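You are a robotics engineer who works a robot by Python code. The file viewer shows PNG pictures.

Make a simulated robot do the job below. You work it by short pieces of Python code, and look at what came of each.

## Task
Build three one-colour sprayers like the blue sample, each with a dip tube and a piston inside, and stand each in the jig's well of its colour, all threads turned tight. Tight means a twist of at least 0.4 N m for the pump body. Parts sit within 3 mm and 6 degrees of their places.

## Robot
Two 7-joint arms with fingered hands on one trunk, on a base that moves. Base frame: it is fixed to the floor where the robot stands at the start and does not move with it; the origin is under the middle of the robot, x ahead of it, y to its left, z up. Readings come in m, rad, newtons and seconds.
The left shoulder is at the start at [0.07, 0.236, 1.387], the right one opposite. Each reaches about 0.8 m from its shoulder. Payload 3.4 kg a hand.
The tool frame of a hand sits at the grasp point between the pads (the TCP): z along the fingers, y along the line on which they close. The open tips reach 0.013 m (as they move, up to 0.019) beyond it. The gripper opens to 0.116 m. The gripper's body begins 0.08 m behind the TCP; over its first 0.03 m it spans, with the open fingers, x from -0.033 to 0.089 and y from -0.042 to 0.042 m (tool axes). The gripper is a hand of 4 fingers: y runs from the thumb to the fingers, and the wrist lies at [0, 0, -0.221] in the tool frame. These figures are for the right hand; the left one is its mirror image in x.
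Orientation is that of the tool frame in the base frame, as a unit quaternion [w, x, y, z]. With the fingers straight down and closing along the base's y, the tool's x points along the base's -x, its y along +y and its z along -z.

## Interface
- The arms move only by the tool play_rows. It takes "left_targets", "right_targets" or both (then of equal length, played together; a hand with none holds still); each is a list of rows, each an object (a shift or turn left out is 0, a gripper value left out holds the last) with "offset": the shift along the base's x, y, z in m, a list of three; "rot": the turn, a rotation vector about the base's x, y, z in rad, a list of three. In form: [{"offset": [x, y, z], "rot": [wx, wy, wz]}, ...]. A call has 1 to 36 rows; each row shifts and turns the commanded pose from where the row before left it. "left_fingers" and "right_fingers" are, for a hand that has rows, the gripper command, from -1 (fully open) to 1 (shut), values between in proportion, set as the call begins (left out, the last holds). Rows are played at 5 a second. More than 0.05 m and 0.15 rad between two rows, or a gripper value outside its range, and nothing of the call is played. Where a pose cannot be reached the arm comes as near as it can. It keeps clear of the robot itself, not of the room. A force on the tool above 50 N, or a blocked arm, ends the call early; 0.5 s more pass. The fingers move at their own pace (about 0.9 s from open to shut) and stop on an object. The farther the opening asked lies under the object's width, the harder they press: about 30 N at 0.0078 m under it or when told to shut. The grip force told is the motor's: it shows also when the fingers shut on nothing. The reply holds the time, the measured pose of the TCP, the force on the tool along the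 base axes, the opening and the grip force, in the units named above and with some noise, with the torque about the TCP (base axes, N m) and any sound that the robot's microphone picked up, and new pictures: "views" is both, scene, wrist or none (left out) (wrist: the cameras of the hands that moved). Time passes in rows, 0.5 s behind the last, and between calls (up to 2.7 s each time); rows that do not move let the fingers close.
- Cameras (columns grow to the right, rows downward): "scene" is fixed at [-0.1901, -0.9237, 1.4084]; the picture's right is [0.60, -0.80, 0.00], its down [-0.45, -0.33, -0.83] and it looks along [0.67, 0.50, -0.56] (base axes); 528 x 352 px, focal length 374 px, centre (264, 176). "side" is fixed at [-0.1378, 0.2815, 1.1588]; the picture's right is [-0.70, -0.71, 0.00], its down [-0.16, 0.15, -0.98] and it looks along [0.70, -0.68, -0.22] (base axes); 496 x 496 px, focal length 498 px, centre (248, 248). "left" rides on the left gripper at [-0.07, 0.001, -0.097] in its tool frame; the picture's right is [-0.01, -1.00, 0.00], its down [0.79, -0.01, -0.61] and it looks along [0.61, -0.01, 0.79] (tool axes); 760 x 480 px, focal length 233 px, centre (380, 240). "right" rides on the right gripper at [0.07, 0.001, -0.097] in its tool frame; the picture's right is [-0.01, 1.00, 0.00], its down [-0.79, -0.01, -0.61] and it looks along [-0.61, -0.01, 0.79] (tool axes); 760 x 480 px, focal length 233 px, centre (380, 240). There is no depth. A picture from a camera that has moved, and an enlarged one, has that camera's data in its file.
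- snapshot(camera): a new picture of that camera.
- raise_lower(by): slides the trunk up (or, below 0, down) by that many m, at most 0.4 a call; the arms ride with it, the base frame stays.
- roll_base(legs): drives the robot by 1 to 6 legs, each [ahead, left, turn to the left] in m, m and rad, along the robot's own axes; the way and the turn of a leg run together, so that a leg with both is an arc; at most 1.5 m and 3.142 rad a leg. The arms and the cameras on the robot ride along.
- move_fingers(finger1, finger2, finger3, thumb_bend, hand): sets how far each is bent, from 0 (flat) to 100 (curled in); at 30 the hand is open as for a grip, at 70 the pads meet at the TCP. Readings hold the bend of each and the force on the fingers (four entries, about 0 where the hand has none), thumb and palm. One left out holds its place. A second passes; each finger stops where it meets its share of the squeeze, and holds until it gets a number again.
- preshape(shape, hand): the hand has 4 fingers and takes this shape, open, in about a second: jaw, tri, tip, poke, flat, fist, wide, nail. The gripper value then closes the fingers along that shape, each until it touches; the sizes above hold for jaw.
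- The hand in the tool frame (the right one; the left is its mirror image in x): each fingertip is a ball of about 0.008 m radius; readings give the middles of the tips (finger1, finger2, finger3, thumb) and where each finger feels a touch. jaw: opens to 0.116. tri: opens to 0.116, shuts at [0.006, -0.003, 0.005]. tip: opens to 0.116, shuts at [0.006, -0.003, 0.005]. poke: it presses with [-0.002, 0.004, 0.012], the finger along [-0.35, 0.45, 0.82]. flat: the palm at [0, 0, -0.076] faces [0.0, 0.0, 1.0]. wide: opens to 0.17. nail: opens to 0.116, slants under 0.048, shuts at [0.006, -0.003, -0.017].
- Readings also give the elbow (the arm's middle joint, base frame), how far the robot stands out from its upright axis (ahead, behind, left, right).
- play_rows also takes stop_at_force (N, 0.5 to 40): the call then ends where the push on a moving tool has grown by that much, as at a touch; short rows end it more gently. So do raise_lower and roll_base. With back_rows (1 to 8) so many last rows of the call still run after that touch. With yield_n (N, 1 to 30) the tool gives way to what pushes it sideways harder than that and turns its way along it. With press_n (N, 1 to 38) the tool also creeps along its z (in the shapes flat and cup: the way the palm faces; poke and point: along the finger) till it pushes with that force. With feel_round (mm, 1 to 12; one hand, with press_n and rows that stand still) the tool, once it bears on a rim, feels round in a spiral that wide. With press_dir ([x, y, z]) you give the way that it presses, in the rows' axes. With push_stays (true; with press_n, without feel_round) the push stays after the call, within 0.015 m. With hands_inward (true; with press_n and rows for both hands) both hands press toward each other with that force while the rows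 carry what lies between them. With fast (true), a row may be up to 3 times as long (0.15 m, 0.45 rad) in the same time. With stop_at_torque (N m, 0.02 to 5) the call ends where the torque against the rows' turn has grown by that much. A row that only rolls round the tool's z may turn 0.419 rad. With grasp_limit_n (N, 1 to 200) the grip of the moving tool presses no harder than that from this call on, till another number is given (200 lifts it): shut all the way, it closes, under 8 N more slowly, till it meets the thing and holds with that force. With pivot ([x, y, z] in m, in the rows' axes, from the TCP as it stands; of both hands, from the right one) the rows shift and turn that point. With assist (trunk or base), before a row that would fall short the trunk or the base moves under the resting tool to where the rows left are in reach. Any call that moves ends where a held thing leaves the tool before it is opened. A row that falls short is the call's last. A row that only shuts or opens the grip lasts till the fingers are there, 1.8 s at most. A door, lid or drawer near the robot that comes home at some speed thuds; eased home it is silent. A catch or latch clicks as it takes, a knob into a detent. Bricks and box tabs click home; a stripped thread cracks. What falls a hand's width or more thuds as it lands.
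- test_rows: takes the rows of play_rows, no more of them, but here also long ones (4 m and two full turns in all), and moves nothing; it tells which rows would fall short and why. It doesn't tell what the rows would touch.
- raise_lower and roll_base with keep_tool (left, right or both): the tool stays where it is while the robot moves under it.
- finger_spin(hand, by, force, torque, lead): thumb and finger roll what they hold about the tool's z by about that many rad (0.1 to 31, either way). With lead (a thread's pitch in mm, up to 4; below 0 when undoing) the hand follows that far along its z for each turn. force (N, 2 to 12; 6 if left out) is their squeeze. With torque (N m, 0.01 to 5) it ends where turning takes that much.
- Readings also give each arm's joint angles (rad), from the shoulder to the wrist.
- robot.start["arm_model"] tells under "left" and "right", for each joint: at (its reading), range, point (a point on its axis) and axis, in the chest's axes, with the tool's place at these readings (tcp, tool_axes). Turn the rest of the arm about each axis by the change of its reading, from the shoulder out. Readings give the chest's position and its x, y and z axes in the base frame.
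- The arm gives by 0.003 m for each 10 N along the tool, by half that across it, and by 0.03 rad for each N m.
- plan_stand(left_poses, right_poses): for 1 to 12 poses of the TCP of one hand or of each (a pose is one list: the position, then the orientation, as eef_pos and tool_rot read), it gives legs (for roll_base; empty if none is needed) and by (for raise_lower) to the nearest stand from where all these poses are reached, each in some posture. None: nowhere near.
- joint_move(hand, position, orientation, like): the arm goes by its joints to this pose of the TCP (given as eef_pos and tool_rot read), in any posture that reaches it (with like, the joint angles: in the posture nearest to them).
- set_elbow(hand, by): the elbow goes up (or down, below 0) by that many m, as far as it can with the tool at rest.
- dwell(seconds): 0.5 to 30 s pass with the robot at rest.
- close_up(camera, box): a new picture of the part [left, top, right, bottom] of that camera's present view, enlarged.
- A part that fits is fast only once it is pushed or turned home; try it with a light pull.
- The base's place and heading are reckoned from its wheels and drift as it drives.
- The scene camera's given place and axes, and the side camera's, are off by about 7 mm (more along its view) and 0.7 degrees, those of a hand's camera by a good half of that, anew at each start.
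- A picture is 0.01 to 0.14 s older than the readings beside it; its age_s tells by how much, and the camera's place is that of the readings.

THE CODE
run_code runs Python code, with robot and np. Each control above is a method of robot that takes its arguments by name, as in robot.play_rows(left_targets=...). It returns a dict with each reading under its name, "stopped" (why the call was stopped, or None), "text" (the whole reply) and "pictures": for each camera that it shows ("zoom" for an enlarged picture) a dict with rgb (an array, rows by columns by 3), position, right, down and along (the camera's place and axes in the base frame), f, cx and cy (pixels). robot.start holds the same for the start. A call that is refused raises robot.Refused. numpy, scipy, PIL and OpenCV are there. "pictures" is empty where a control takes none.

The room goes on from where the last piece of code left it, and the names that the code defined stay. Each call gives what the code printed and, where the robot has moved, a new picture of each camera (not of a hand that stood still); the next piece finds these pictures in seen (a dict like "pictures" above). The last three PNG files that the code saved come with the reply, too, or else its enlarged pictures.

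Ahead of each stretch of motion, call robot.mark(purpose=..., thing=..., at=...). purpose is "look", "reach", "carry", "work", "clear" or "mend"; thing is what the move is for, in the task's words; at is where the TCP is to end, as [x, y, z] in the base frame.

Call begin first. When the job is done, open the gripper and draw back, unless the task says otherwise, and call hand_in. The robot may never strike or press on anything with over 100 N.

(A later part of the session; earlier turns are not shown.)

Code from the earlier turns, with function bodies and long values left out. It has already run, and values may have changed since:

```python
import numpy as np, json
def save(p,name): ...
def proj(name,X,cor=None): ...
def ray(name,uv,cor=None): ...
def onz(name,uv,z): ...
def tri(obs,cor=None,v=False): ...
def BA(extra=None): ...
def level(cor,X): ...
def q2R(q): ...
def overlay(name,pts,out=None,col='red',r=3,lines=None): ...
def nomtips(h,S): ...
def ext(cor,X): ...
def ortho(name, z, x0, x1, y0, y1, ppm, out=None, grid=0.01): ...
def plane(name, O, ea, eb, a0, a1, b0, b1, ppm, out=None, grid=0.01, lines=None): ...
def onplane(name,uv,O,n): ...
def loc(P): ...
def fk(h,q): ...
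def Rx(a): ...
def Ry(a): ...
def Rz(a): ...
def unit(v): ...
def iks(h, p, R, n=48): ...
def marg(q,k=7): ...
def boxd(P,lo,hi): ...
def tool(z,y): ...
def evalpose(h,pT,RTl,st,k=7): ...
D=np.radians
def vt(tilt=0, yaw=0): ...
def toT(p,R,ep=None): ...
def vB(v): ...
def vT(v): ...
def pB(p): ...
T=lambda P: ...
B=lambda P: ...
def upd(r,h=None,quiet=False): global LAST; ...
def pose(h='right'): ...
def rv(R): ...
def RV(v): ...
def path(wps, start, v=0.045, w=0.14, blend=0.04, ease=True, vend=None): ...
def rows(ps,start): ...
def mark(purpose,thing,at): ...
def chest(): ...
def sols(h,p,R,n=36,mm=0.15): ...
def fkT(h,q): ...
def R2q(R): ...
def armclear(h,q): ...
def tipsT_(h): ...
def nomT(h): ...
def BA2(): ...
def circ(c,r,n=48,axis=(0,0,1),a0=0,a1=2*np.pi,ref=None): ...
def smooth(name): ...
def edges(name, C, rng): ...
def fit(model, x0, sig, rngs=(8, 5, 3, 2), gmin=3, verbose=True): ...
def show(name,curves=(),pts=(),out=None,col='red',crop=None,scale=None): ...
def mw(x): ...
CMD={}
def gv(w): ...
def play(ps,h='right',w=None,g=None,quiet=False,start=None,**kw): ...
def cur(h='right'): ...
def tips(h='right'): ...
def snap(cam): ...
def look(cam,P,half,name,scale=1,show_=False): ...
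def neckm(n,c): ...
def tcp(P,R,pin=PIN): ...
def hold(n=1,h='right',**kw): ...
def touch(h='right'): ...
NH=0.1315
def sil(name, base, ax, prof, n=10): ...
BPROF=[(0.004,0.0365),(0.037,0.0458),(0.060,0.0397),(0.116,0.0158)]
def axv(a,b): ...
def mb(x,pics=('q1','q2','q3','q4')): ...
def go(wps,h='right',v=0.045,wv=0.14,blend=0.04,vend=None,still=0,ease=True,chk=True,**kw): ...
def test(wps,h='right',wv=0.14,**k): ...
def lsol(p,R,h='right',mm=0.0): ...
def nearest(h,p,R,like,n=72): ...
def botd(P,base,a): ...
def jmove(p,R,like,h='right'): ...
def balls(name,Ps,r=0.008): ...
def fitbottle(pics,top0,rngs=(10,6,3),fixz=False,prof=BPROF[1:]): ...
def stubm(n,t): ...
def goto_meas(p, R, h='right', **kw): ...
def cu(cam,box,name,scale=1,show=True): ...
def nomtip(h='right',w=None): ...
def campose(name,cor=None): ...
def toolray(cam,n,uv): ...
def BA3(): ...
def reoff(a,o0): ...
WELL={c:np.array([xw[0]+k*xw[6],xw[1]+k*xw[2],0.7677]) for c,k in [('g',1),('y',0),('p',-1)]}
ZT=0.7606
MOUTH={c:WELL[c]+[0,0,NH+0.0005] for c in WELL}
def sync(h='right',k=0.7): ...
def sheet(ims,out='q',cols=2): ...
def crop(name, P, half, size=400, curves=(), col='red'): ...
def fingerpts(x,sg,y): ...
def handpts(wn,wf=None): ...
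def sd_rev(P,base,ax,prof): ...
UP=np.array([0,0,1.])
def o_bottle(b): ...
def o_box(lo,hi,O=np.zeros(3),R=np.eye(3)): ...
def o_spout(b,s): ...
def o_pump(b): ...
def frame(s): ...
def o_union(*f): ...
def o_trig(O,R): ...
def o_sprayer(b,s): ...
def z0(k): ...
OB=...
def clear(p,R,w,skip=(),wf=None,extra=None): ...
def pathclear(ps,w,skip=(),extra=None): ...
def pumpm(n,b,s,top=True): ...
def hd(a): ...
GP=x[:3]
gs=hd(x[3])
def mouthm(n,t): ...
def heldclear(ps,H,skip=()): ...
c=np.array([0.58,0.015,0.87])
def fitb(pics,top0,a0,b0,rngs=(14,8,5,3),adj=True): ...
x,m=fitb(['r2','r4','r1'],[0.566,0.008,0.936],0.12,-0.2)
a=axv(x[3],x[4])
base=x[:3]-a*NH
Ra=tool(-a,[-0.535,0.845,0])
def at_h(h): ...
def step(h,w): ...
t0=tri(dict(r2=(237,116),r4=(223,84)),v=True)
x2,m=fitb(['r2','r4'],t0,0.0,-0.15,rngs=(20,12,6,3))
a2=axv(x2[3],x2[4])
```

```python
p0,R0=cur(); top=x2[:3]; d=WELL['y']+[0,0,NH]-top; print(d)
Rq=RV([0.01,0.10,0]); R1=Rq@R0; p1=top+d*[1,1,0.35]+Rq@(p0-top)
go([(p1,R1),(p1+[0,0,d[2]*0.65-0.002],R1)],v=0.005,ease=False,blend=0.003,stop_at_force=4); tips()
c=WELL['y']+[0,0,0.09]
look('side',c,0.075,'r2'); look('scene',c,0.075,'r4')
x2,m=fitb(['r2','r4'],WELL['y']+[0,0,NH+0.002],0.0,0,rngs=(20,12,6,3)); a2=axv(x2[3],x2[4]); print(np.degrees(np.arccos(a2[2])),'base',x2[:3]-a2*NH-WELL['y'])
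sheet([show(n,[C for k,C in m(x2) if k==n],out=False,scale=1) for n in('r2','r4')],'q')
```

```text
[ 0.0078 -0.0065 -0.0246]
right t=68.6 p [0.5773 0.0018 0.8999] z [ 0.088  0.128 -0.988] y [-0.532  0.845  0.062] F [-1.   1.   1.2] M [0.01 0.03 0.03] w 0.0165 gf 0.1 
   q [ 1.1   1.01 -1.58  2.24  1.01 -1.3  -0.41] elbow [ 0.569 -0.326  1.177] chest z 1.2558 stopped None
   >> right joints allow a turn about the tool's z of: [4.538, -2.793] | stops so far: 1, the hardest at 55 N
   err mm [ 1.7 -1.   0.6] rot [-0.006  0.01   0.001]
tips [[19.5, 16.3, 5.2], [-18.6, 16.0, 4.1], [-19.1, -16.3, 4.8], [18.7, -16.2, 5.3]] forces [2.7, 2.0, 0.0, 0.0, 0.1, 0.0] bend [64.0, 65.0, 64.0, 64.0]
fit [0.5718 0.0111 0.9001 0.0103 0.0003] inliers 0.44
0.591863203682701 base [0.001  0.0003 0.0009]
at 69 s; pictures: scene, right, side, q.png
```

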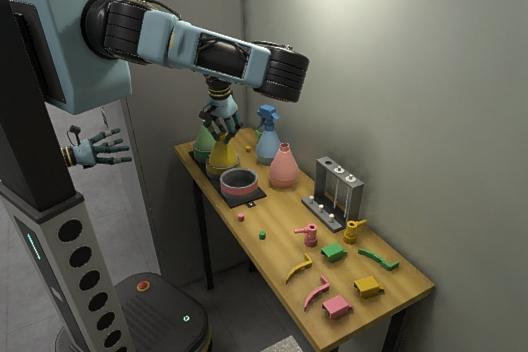

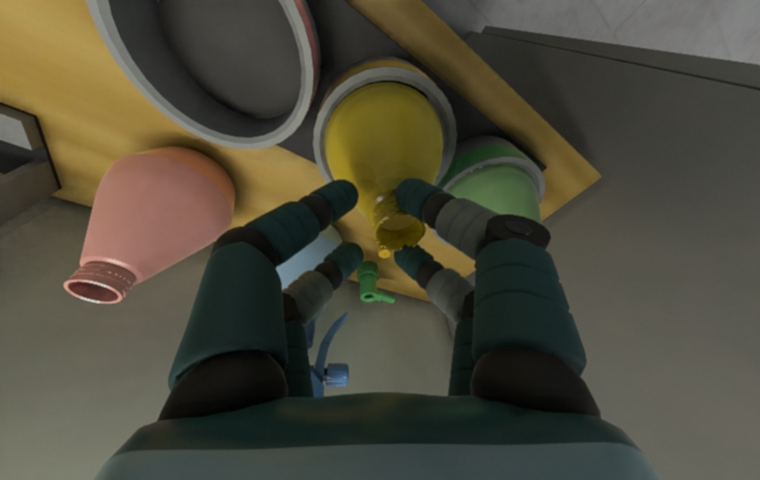

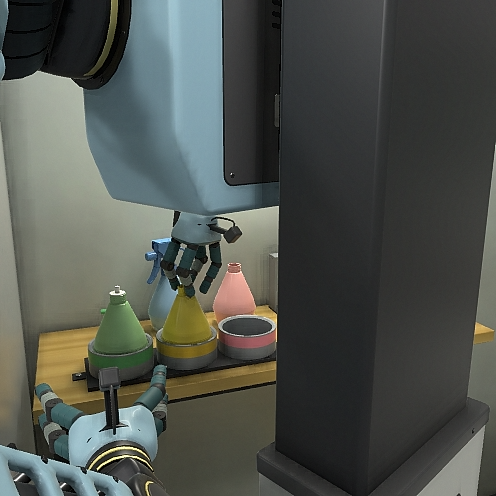

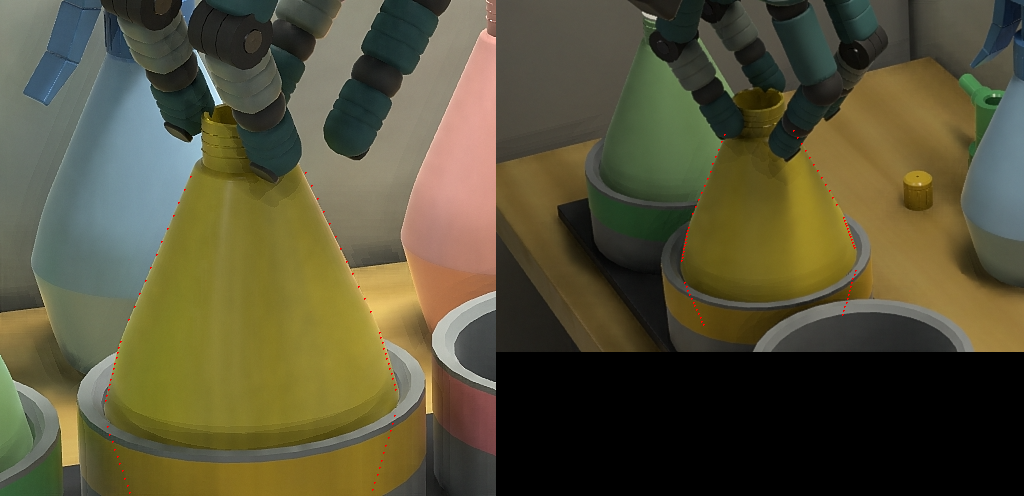

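```python
OB['ybot']=o_bottle(WELL['y']); OB['ynoz']=lambda P:sd_rev(P,z0('ynoz'),UP,[(0,.008),(.018,.008)])
res_=[]
for yaw in(-15,-12,-9,-6):
  for tx in(5,7):
    for ty in(0,4):
      for dl in(0.003,0.006):
        R=Rx(-D(ty))@Ry(-D(tx))@vt(0,yaw); p=GP+[0,0,0.0135]-R@[0,-dl,0.005]
        c=pathclear([(p+[0,0,dz],R) for dz in(0,0.02,0.04,0.06,0.08,0.1)],0.022+2*dl,('gpump','table'),{'spout':o_spout(GP,gs)})
        res_.append((min(c.values()),yaw,tx,ty,dl,c))
for b in sorted(res_,key=lambda a:-a[0])[:8]: print(b)
```

```text
(1, -15, 7, 4, 0.006, {'wall': 6, 'sample': 1, 'ynoz': 16, 'spout': 1})
(0, -15, 5, 4, 0.003, {'wall': 3, 'sample': 0, 'ynoz': 16, 'spout': 1})
(0, -15, 5, 4, 0.006, {'wall': 3, 'sample': 1, 'ynoz': 16, 'spout': 0})
(0, -15, 7, 4, 0.003, {'wall': 7, 'sample': 0, 'ynoz': 16, 'spout': 2})
(-1, -12, 5, 4, 0.006, {'wall': 3, 'sample': -1, 'ynoz': 18, 'spout': 2})
(-1, -12, 7, 4, 0.006, {'wall': 6, 'sample': -1, 'ynoz': 18, 'spout': 3})
(-2, -15, 5, 0, 0.006, {'wall': 3, 'sample': -2, 'ynoz': 17, 'spout': 0})
(-2, -15, 7, 0, 0.006, {'wall': 6, 'sample': -2, 'ynoz': 16, 'spout': 1})
at 69 s; pictures: none, as the robot has not moved
```

```python
EX={'spout':o_spout(GP,gs),'pump':o_pump(GP)}
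res_=[]
for yaw in(-15,-12,-9):
  for tx in(5,7):
    for ty in(0,4,8):
        dl=0.005; R=Rx(-D(ty))@Ry(-D(tx))@vt(0,yaw); p=GP+[0,0,0.0135]-R@[0,-dl,0.005]; out=[]
        for dz in(0,0.01,0.02,0.035,0.05,0.065,0.08,0.1):
            b=max(((min(v for k,v in clear(p+[0,0,dz]+gs*s,R,0.032,('gpump','table','pbot','rack','wells','cab'),extra=EX).items())),s) for s in([0] if dz==0 else np.arange(0,0.031,0.002)))
            out.append((round(1000*b[0],1),round(1000*b[1])))
        res_.append((min(o[0] for o in out),yaw,tx,ty,out))
for b in sorted(res_,key=lambda a:-a[0])[:6]: print(b)
```

```text
(2.1, -12, 5, 0, [(2.1, 0), (2.2, 0), (2.5, 4), (2.9, 0), (2.4, 6), (2.4, 6), (3.0, 0), (2.2, 8)])
(2.0, -12, 5, 4, [(2.0, 0), (2.4, 0), (2.7, 2), (2.6, 2), (2.6, 4), (2.6, 4), (3.0, 0), (2.4, 6)])
(2.0, -12, 7, 4, [(2.0, 0), (2.2, 0), (3.1, 4), (2.5, 4), (6.1, 6), (6.1, 6), (6.5, 2), (5.9, 8)])
(2.0, -9, 5, 4, [(2.0, 0), (2.4, 0), (3.3, 0), (3.3, 0), (2.7, 6), (2.8, 4), (3.3, 0), (2.5, 8)])
(2.0, -9, 7, 4, [(2.0, 0), (2.3, 0), (5.1, 0), (4.1, 2), (6.2, 8), (6.2, 8), (6.6, 4), (6.0, 10)])
(1.8, -12, 5, 8, [(1.8, 0), (2.7, 0), (2.8, 2), (2.5, 0), (3.0, 0), (3.0, 0), (3.0, 0), (2.8, 2)])
at 69 s; pictures: none, as the robot has not moved
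```

```python
sync()
Rp=Rx(-D(4))@Ry(-D(8))@vt(0,-9); dl=0.005; pp=GP+[0,0,0.0135]-Rp@[0,-dl,0.005]
p0,R0=cur()
wps=[(p0+[0,0,0.04],R0),(np.array([0.62,0.10,0.955]),vt(8,10)),(pp+[-0.02,0.04,0.155],Rp),(pp+gs*0.02+[0,0,0.11],Rp),(pp+gs*0.012+[0,0,0.07],Rp)]
ps=path(wps,cur(),blend=0.025); print(pathclear(ps[2:],0.032))
mark('clear','yellow bottle',p0+[0,0,0.04])
hold(1,w=0.032,quiet=True)
mark('reach','green pump body',pp)
go(wps,blend=0.025,v=0.04); sync()
look('right',GP+[0,0.01,0.035],0.04,'gp1',1.5)
x=fit(lambda x:pumpm('gp1',np.array([x[0],x[1],ZT]),hd(x[2])),np.r_[GP[:2],D(84.5)],[.003]*2+[.05],rngs=(16,8,4,2)); print(GP)
show('gp1',[C for _,C in pumpm('gp1',np.array([x[0],x[1],ZT]),hd(x[2]))])
```

```text
{'wall': 7, 'sample': 11, 'gpump': 23}
right t=72.6 p [0.7573 0.1189 0.8474] z [ 0.129 -0.065 -0.989] y [ 0.157  0.987 -0.045] F [-0.1  0.2 -0.4] M [ 0.03 -0.01  0.  ] w 0.0306 gf 0.1 
   q [ 1.15  0.26 -1.47  0.98  1.08 -1.35 -0.22] elbow [ 0.585 -0.126  1.144] chest z 1.2543 stopped None
   >> right joints allow a turn about the tool's z of: [3.316, -2.793] | stops so far: 1, the hardest at 55 N
   err mm [ 0.9  0.  -1.2] rot [ 0.004  0.01  -0.002]
fit [0.7553 0.1013 1.491 ] inliers 0.62
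[0.7551 0.1017 0.7604]
at 73 s; pictures: scene, right, left, side, gp1.png
```

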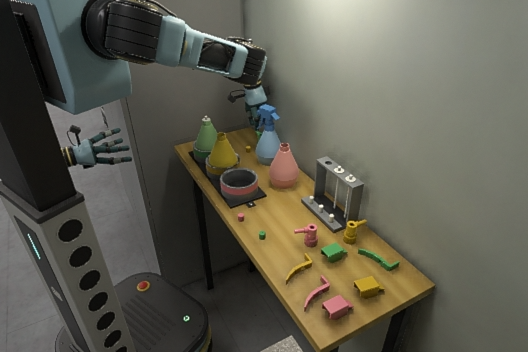

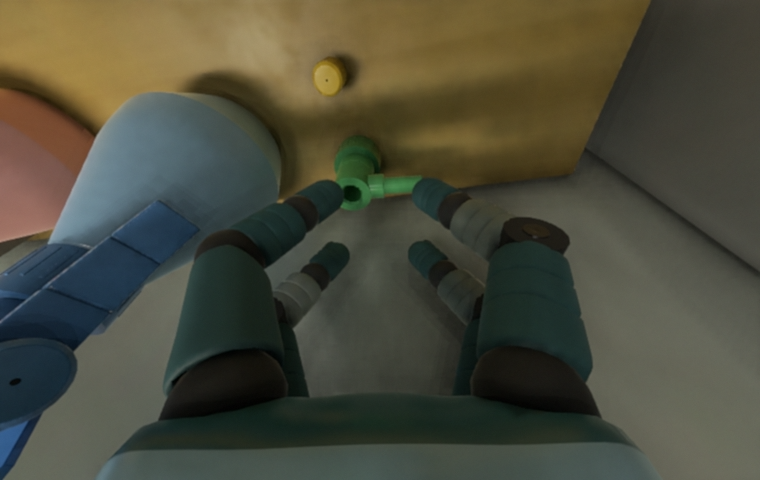

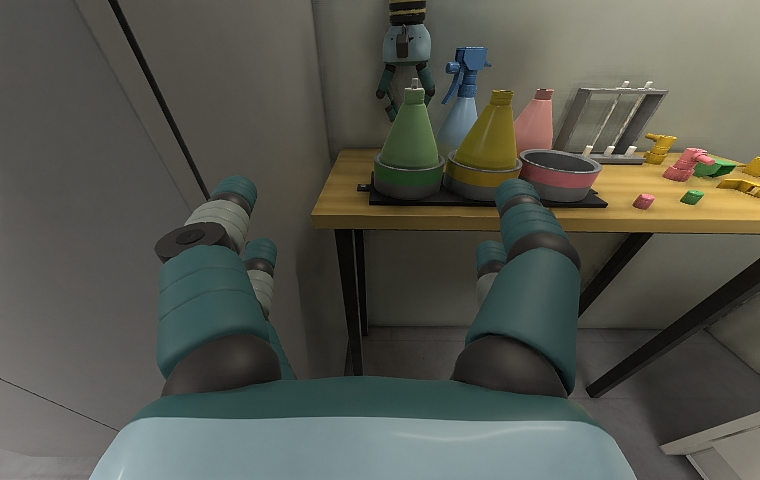

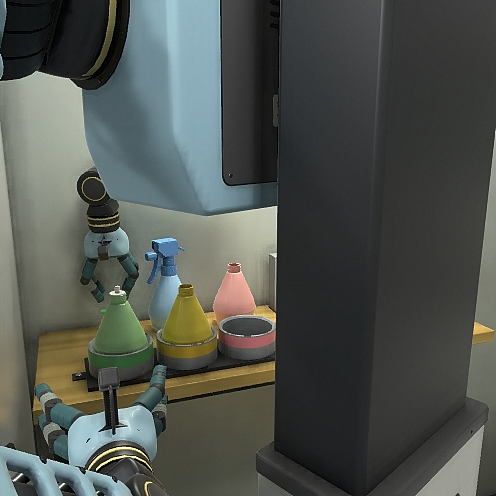

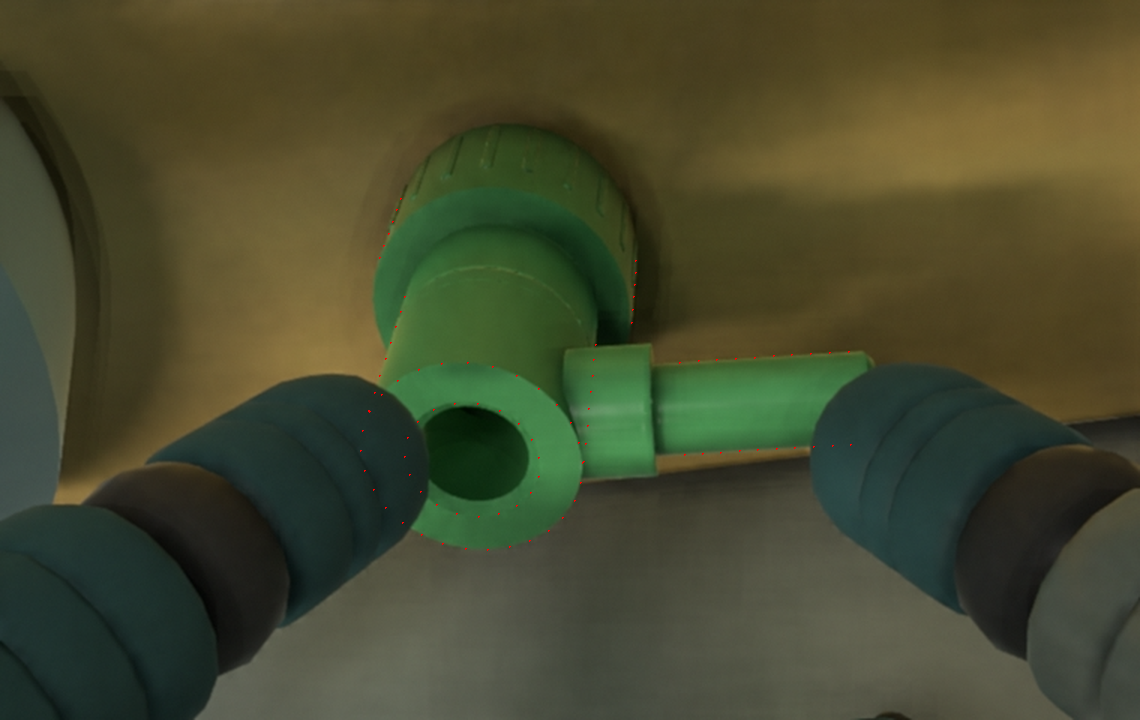

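```python
GP=np.array([0.7553,0.1013,ZT]); gs=hd(1.49); pp=GP+[0,0,0.0135]-Rp@[0,-dl,0.005]
go([(pp+gs*0.007+[0,0,0.05],Rp),(pp+gs*0.001+[0,0,0.03],Rp),(pp+[0,0,0.018],Rp),(pp,Rp)],v=0.005,ease=False,blend=0.005,stop_at_force=3); sync(); tips()
look('right',GP+[0,0.005,0.025],0.04,'gp2',1.5)
x=fit(lambda x:pumpm('gp2',np.array([x[0],x[1],ZT]),hd(x[2])),np.r_[GP[:2],1.49],[.003]*2+[.05],rngs=(16,8,4,2)); p,R=cur(); print('collar in tool',R.T@(np.array([x[0],x[1],ZT+0.0135])-p))
show('gp2',[C for _,C in pumpm('gp2',np.array([x[0],x[1],ZT]),hd(x[2]))])
```

```text
right t=76.0 p [0.7561 0.1076 0.7786] z [ 0.136 -0.072 -0.988] y [ 0.155  0.987 -0.051] F [-0.4  0.1 -0.8] M [-0.03 -0.01  0.02] w 0.0306 gf 0.0 
   q [ 1.06  0.18 -1.52  0.78  1.06 -1.19 -0.28] elbow [ 0.569 -0.109  1.121] chest z 1.2544 stopped None
   >> right joints allow a turn about the tool's z of: [3.491, -2.793] | stops so far: 1, the hardest at 55 N
   err mm [ 0.7  1.  -0.2] rot [-0.003  0.003 -0.001]
tips [[19.3, 23.6, 4.9], [-19.5, 23.7, 5.4], [-19.1, -23.4, 4.1], [18.2, -24.2, 4.8]] forces [0.1, 0.0, 0.0, 0.0, 0.1, 0.1] bend [59.0, 59.0, 59.0, 60.0]
fit [0.754  0.1025 1.4888] inliers 0.50
collar in tool [ 0.0018 -0.0048  0.0046]
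at 76 s; pictures: scene, right, side, gp2.png
```

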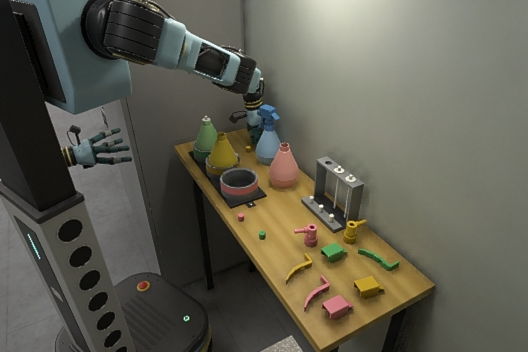

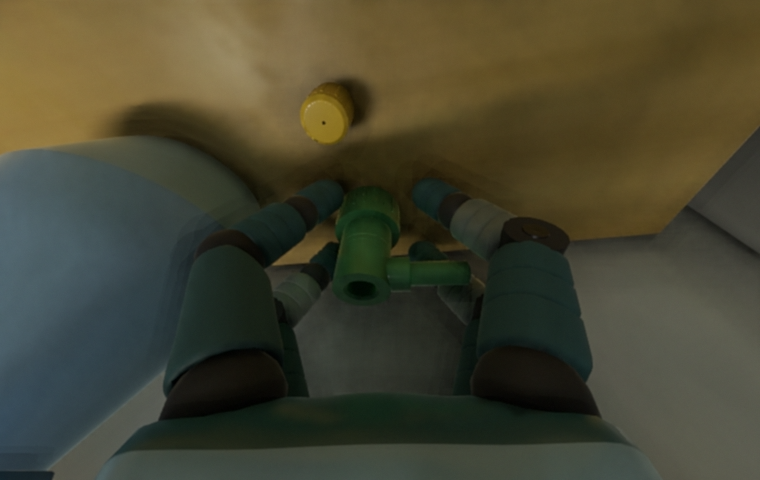

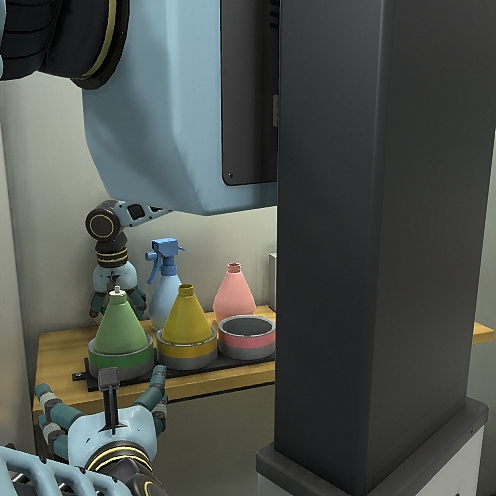

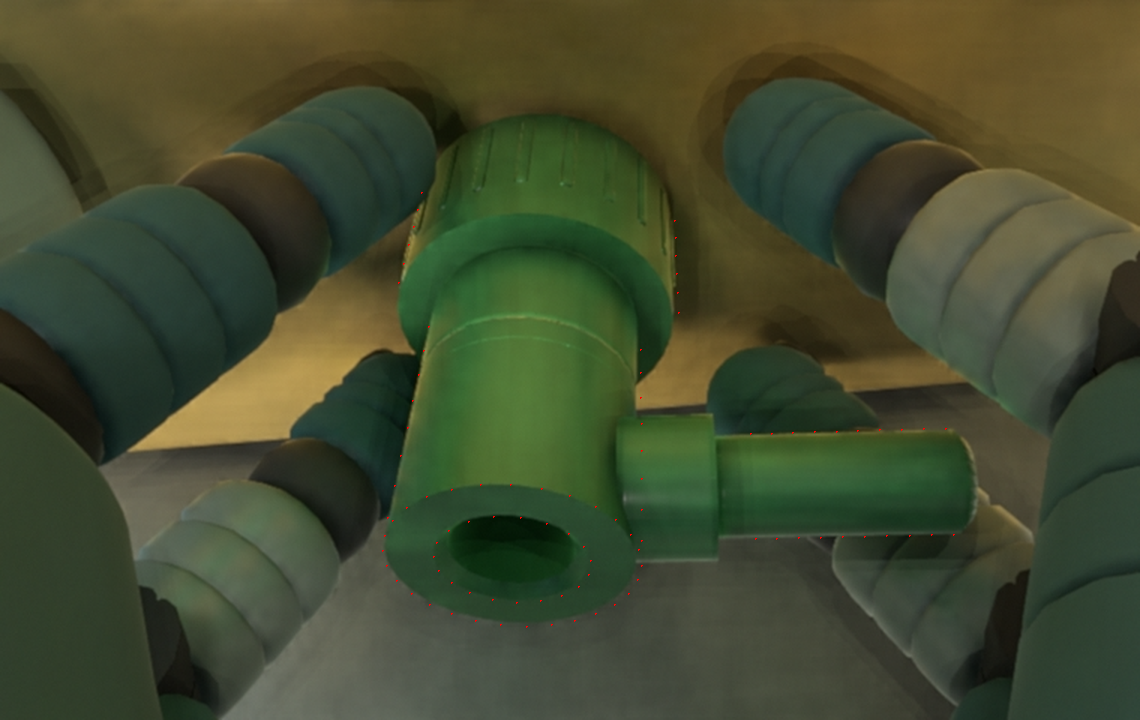

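```python
def pumpfull(n,b,ax,s):
    b=np.array(b); o,_=campose(n); v=o-b
    return [(n,circ(b+ax*0.052,0.012,30,ax)),(n,circ(b+ax*0.021,0.0163,24,ax,-1.5,1.5,v)),(n,circ(b+ax*0.021,0.012,16,ax,-1.2,1.2,v))]+sil(n,b,ax,[(0.001,0.0163),(0.021,0.0163)],6)+sil(n,b,ax,[(0.022,0.012),(0.052,0.012)],10)+sil(n,b+ax*0.044,s,[(0.021,0.005),(0.043,0.005)],10)
def fitpump(pics,b0,ax0,s0,sig=(.003,.003,.003,.05,.05,.05),rngs=(12,8,4,2)):
    def un(x): Q=RV(x[3:]); a=Q@ax0; return np.array(b0)+ax0*0.02+x[:3]-a*0.02,a,Q@s0
    m=lambda x:sum([pumpfull(n,*un(x)) for n in pics],[])
    x=fit(m,np.zeros(6),sig,rngs=rngs); return un(x)+(m(x),)
b,a_,s_,mm=fitpump(['gp2'],np.array([0.754,0.1025,ZT]),UP,gs,(.003,.003,.003,.005,.005,.02)); print('collar in tool',R.T@(b+a_*0.0135-p))
hold(3,g=1,grasp_limit_n=12); tips(); touch()
look('right',GP+[0,0.005,0.025],0.04,'gp3',1.5)
b,a_,s_,mm=fitpump(['gp3'],b+[0,0.002,0],UP,gs,rngs=(24,12,6,3)); p,R=cur(); print('collar in tool',R.T@(b+a_*0.0135-p),'axis',a_)
show('gp3',[C for _,C in mm])
```

```text
fit [ 0.0005 -0.0003 -0.0009  0.0033  0.0152 -0.0095] inliers 0.62
collar in tool [ 0.0015 -0.0049  0.0055]
right t=77.6 p [0.7559 0.1075 0.7785] z [ 0.136 -0.072 -0.988] y [ 0.155  0.987 -0.051] F [ 0.3 -0.6  0.2] M [-0.02  0.01  0.01] w 0.0095 gf 11.5 
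   q [ 1.06  0.18 -1.52  0.78  1.06 -1.19 -0.28] elbow [ 0.569 -0.109  1.121] chest z 1.2543 stopped None
   >> right joints allow a turn about the tool's z of: [3.491, -2.793] | stops so far: 1, the hardest at 55 N
   err mm [ 0.   0.2 -0.2] rot [-0.002  0.002 -0.   ]
tips [[19.0, 11.6, 3.7], [-18.9, 10.9, 2.7], [-18.9, -9.2, 2.5], [19.8, -8.2, 2.5]] forces [10.4, 12.4, 9.4, 0.0, 10.7, 0.0] bend [68.0, 68.0, 70.0, 68.0]
{'right_touch': [[0.0139, 0.0096, 0.0041], [-0.0153, 0.0089, 0.0035], [-0.0133, -0.0078, 0.003], [0.0155, -0.0062, 0.0032]]}
fit [-0.005   0.0042  0.0029  0.1123  0.0927  0.3204] inliers 0.18
collar in tool [0.0078 0.0008 0.0013] axis [ 0.1087 -0.0953  0.9895]
at 78 s; pictures: scene, right, side, gp3.png
```

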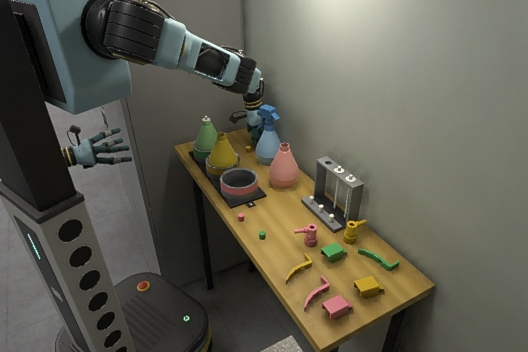

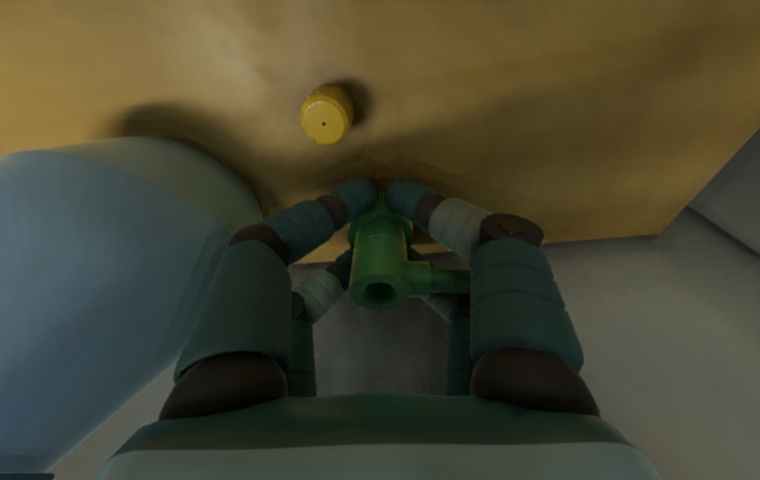

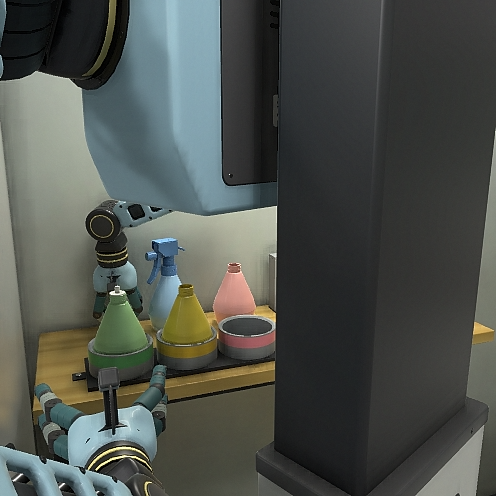

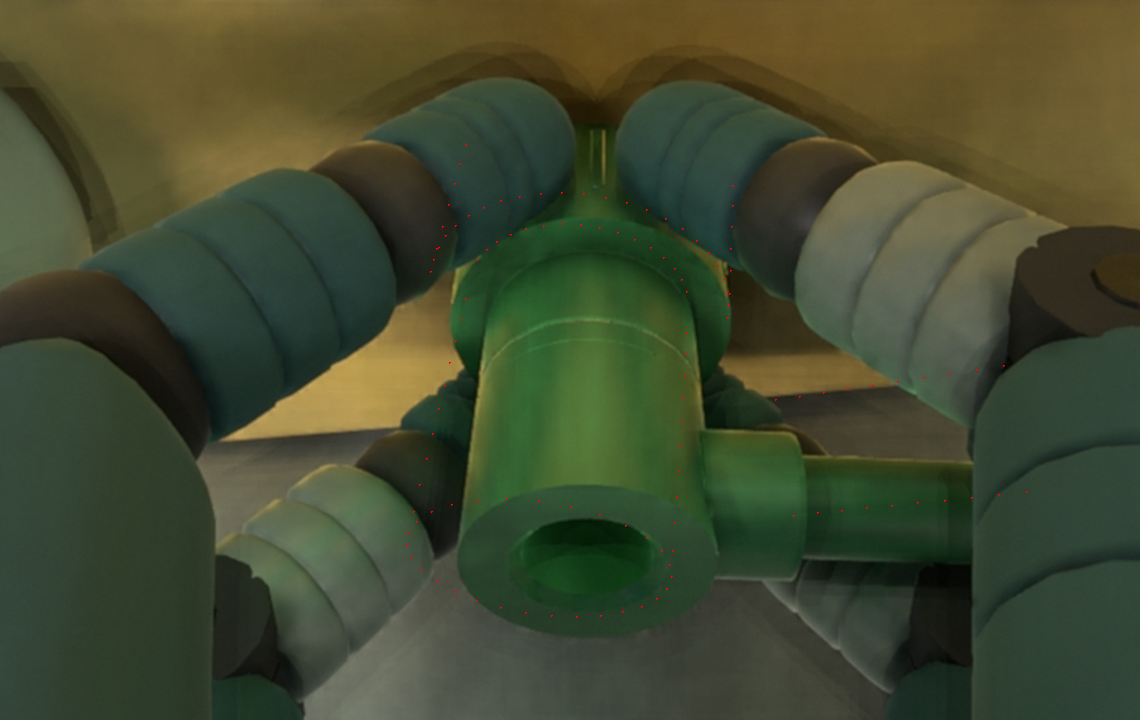

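```python
p,R=cur()
b,a_,s_,mm=fitpump(['gp3'],np.array([0.7553,0.1078,ZT-0.0005]),UP,hd(1.40),rngs=(10,6,4,2)); print('collar in tool',R.T@(b+a_*0.0135-p),'axis',a_,'spout',s_)
show('gp3',[C for _,C in mm],scale=1)
HP=(R.T@(b-p),R.T@a_,R.T@s_)   # pump in the tool frame: base, axis, spout
def pump_tool(bw,s,HP):
    # tool pose that puts the held pump's base at bw, upright, spout along s
    F=np.array([HP[2],np.cross(HP[1],HP[2]),HP[1]]).T; R=frame(s)@F.T; return np.array(bw)-R@HP[0],R
OB.pop('gpump')
for ang in(80,120,160,200,240,270):
    pq,Rq=pump_tool(WELL['g']+[0,0,0.13],hd(D(ang)),HP); ss=[q for q,e in sols('right',pq,Rq,24,0) if q[5]<0 and abs(e[2]-1.17)<0.03 and q[0]<2.2 and q[1]>0]
    print(ang,pathclear([(pq,Rq),(pq-[0,0,0.014],Rq)],0.03,('gbot',)),np.round(ss[0],2) if ss else None)
```

```text
fit [ 0.0005  0.0007  0.0017 -0.0342 -0.0398 -0.0648] inliers 0.59
collar in tool [0.0004 0.0012 0.0032] axis [-0.0387  0.0355  0.9986] spout [ 0.234   0.9719 -0.0255]
80 {} [ 1.16  0.42 -1.52  1.82  1.09 -1.6   0.33]
120 {} [ 1.15  0.48 -1.51  1.87  1.07 -1.53 -0.36]
160 {} [ 1.14  0.52 -1.49  1.88  1.11 -1.47 -1.1 ]
200 {} [ 1.14  0.53 -1.47  1.84  1.19 -1.44 -1.85]
240 {} [ 1.15  0.5  -1.46  1.77  1.27 -1.48 -2.6 ]
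270 {} None
at 78 s; pictures: gp3.png
```

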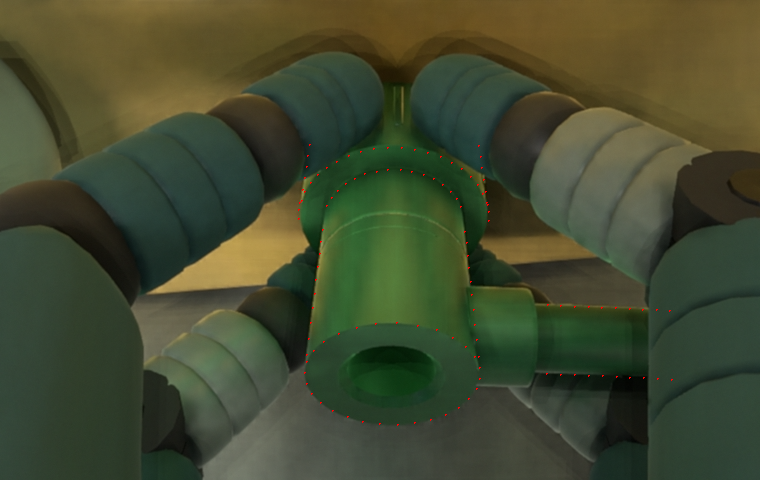

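```python
p0,R0=cur(); pq,Rq=pump_tool(WELL['g']+[0,0,0.150],hd(D(240)),HP)
def yawed(R,deg): return Rz(D(deg))@R
wps=[(p0+[0,0.004,0.03],R0),(p0+[-0.012,0.03,0.10],R0),(np.array([0.69,0.15,0.955]),yawed(R0,40)),(np.array([0.62,0.14,0.96]),yawed(Rq,-50)),(pq+[0,0,0.015],Rq),(pq,Rq)]
ps=path(wps,cur(),v=0.035,blend=0.02); print(len(ps),pathclear(ps[:-2],0.012))
HPm=[tuple(HP[0]+HP[1]*0.008)+(0.018,),tuple(HP[0]+HP[1]*0.044+HP[2]*0.04)+(0.006,)]; print(heldclear(ps[3:-3],HPm))
mark('carry','green pump body',pq-[0,0,0.02])
go(wps,v=0.035,blend=0.02); sync(); tips(); touch()
c=WELL['g']+[0,0,0.155]
look('right',c+[0,0,0.005],0.045,'gp4'); look('side',c,0.045,'gp5'); look('scene',c,0.045,'gp6'); look('left',c-[0,0,0.01],0.04,'gp7')
p,R=cur(); b,a_,s_,mm=fitpump(['gp4'],p+R@HP[0],R@HP[1],R@HP[2],rngs=(10,6,4,2)); print('base',b-WELL['g'],'axis',a_,'spout',s_)
sheet([show(n,[C for _,C in pumpfull(n,b,a_,s_)]+[circ(MOUTH['g'],0.0133)],out=False) for n in('gp4','gp5','gp7','gp6')])
```

```text
26 {'wall': 8, 'table': 15, 'sample': 14, 'gbot': 29, 'ynoz': 21}
{'gbot': 13}
right t=83.4 p [0.5733 0.1277 0.9325] z [-0.087  0.061 -0.994] y [-0.429 -0.903 -0.018] F [ 0.7 -1.3  0.2] M [ 0.02 -0.    0.02] w 0.0077 gf 12.0 
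   q [ 1.31  0.51 -1.59  1.8   1.39 -1.4  -2.56] elbow [ 0.609 -0.187  1.19 ] chest z 1.2551 stopped None
   >> right joints allow a turn about the tool's z of: [5.76, -0.349] | stops so far: 1, the hardest at 55 N
   err mm [ 2.  -0.2 -2. ] rot [-0.001  0.001 -0.001]
tips [[19.3, 10.1, 3.2], [-18.9, 10.9, 2.7], [-18.9, -9.2, 2.5], [20.2, -6.6, 3.1]] forces [12.5, 13.6, 12.0, 0.0, 10.9, 0.0] bend [69.0, 69.0, 70.0, 69.0]
{'right_touch': [[0.0136, 0.009, 0.0044], [-0.0153, 0.0077, 0.003], [-0.014, -0.0084, 0.0034], [0.0145, -0.006, 0.0032]]}
fit [-0.0001  0.0005 -0.0001  0.0042  0.0161  0.0021] inliers 0.57
base [0.001  0.0004 0.1485] axis [ 0.0166 -0.0038  0.9999] spout [-0.4984 -0.8669  0.005 ]
at 83 s; pictures: scene, right, left, side, q.png
```

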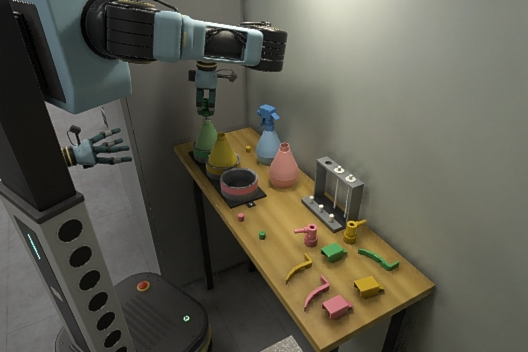

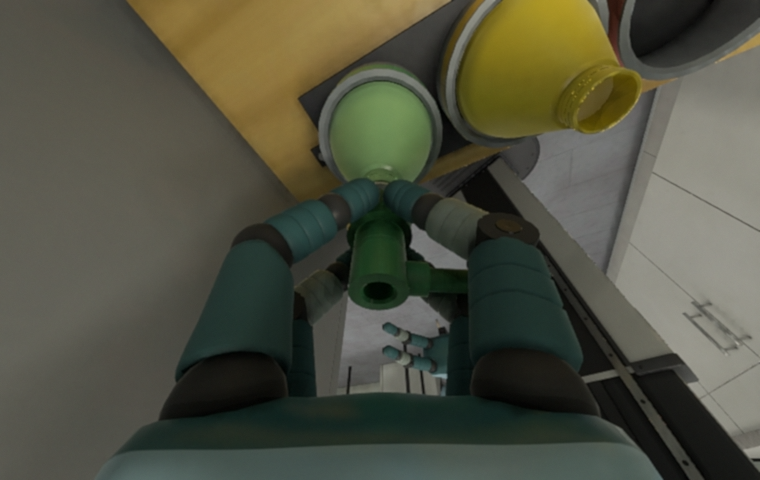

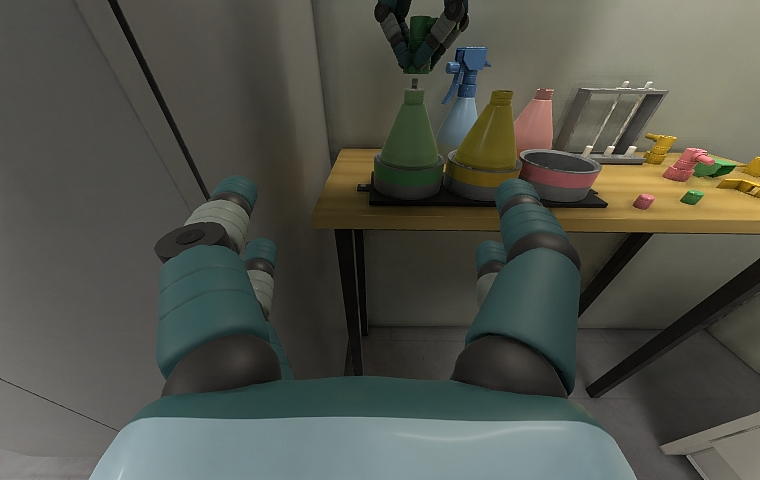

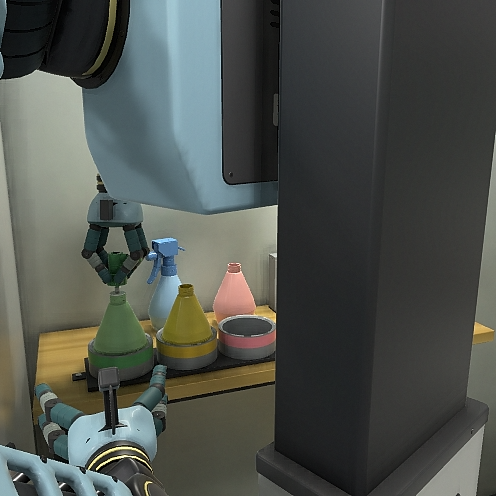

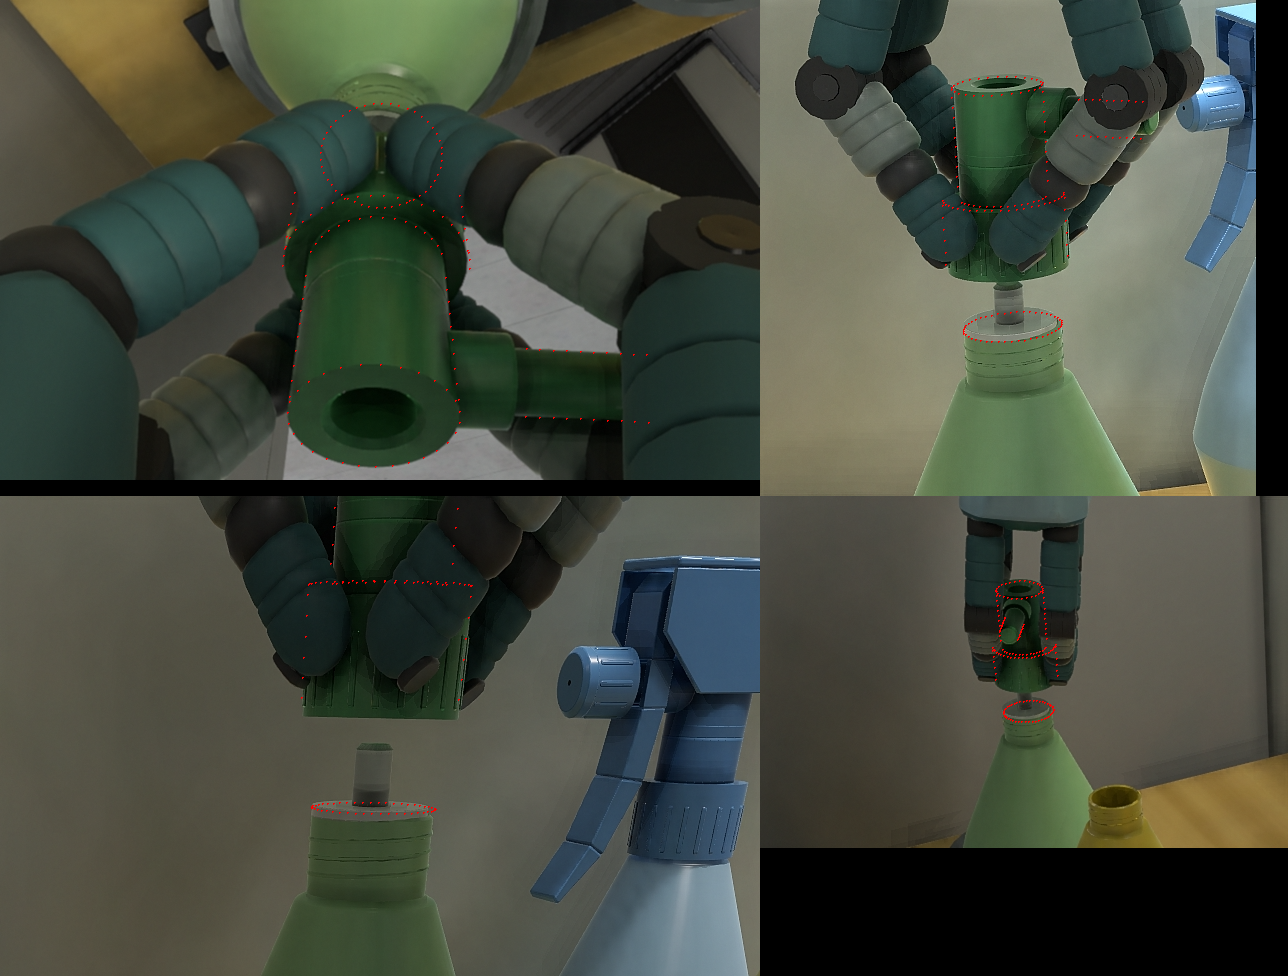

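```python
def shift2(n,model,P,rngs=(8,5,3),sig=0.003):
    # shift of a model across the line of sight to P; model(d)->curves
    o,_=campose(n); v=unit(P-o); e1=unit(np.cross(v,UP)); e2=np.cross(e1,v)
    x=fit(lambda x:model(e1*x[0]+e2*x[1]),[0,0],[sig,sig],rngs=rngs,verbose=False); return x,e1,e2
def neckmodel(n,t): return sil(n,t-[0,0,NH],UP,[(0.119,0.0133),(NH,0.0133)],10)+sil(n,t-[0,0,NH],UP,[(0.085,0.0291),(0.114,0.0166)],14)
def collarmodel(n,b,a): 
    o,_=campose(n); return sil(n,b,a,[(0.0005,0.0165),(0.007,0.0165)],6)+[(n,circ(b,0.0163,20,a,-1.4,1.4,o-b))]+sil(n,b,a,[(0.03,0.012),(0.052,0.012)],10)
ims=[]
for n in('gp5','gp7','gp6'):
    xa,e1,e2=shift2(n,lambda d:neckmodel(n,MOUTH['g']+d),MOUTH['g'],rngs=(6,4,2)); xb,_,_=shift2(n,lambda d:collarmodel(n,b+d,a_),b,rngs=(6,4,2))
    print(n,'across',np.round(e1,2),'neck',np.round(xa*1000,1),'pump',np.round(xb*1000,1),'pump-neck',round(1000*(xb[0]-xa[0]+(b-MOUTH['g'])@e1),1))
    ims.append(crop(n,b,0.045,500,[C for _,C in neckmodel(n,MOUTH['g']+e1*xa[0]+e2*xa[1])+collarmodel(n,b+e1*xb[0]+e2*xb[1],a_)]))
sheet(ims,'q',3)
```

```text
gp5 across [-0.09 -1.    0.  ] neck [ 0.4 -0.8] pump [0.4 0.8] pump-neck -0.4
gp7 across [-0.12 -0.99  0.  ] neck [ 0.2 -2.1] pump [ 0.6 -0.5] pump-neck -0.1
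gp6 across [ 0.94 -0.33  0.  ] neck [-0.3 -0.2] pump [-0.3  1.1] pump-neck 0.9
at 83 s; pictures: q.png
```

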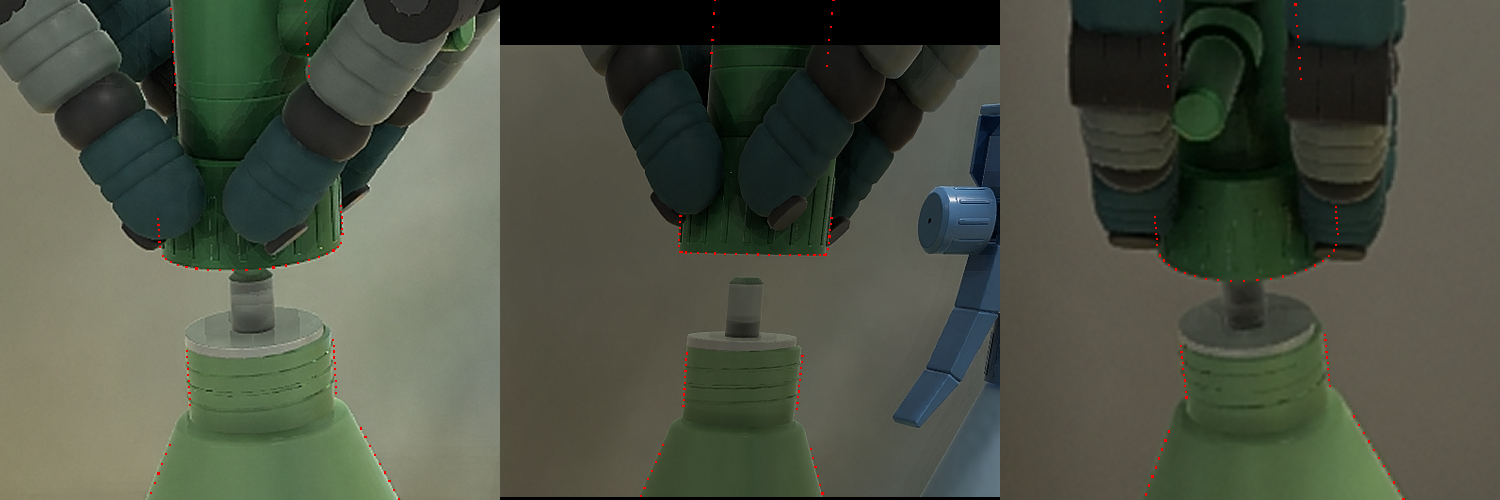

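```python
p,R=cur(); HP=(R.T@(b-p),R.T@a_,R.T@s_)
pq,Rq=pump_tool(b+[-0.0008,0,-0.008],s_,HP)
go([(pq,Rq),(pq+[0,0,-0.026],Rq)],v=0.004,ease=False,blend=0.002,stop_at_force=5); tips()
def pumpstate(col,b0,a0,s0,tag='ps'):
    c=WELL[col]+[0,0,0.14]; look('side',c,0.04,tag+'1'); look('left',c,0.035,tag+'2'); look('scene',c,0.04,tag+'3'); ims=[]; M=MOUTH[col]
    for n in(tag+'1',tag+'2',tag+'3'):
        nm=lambda d:sil(n,M+d-[0,0,NH],UP,[(0.06,0.0397),(0.108,0.0192)],20)
        xa,e1,e2=shift2(n,nm,M,rngs=(8,4,2)); xb,_,_=shift2(n,lambda d:collarmodel(n,b0+d,a0),b0,rngs=(10,6,4,2))
        print(n,'pump-neck across %.1f'%(1000*(xb[0]-xa[0]+(b0-M)@e1)),'base below mouth %.1f'%(-1000*((xb[1]-xa[1])/e2[2]+b0[2]-M[2])),'neck',np.round(1000*xa,1))
        ims.append(crop(n,c,0.045,500,[C for _,C in nm(e1*xa[0]+e2*xa[1])+collarmodel(n,b0+e1*xb[0]+e2*xb[1],a0)]))
    sheet(ims,'q',3)
p,R=cur(); pumpstate('g',p+R@HP[0]+[0,0,0.001],R@HP[1],R@HP[2])
```

```text
right t=85.9 p [0.5723 0.1283 0.9052] z [-0.069  0.057 -0.996] y [-0.429 -0.903 -0.022] F [ 0.7 -0.3  0.5] M [-0.03 -0.06  0.02] w 0.0077 gf 11.1 
   q [ 1.28  0.49 -1.65  1.77  1.34 -1.35 -2.55] elbow [ 0.607 -0.186  1.18 ] chest z 1.2571 stopped stopped in row 9 (right hand): the force on the tool changed by as much as was asked; the commanded pose now lies on the row's line, as far along as the tool got
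   >> right joints allow a turn about the tool's z of: [6.109, -0.349] | stops so far: 1, the hardest at 55 N | stopped in row 9 (right hand): the force on the tool changed by as much as was asked; the commanded pose now lies on the row's line, as far along as the tool got
tips [[19.3, 10.1, 3.2], [-18.9, 10.8, 2.5], [-18.9, -9.2, 2.5], [20.2, -6.6, 3.1]] forces [14.4, 15.2, 12.3, 0.0, 11.4, 0.0] bend [69.0, 69.0, 70.0, 69.0]
ps1 pump-neck across -0.2 base below mouth 10.4 neck [-0.3  0.2]
ps2 pump-neck across -0.1 base below mouth 9.3 neck [-0.2 -2.1]
ps3 pump-neck across 0.7 base below mouth 15.0 neck [-0.3 -0.1]
at 86 s; pictures: scene, right, side, q.png
```

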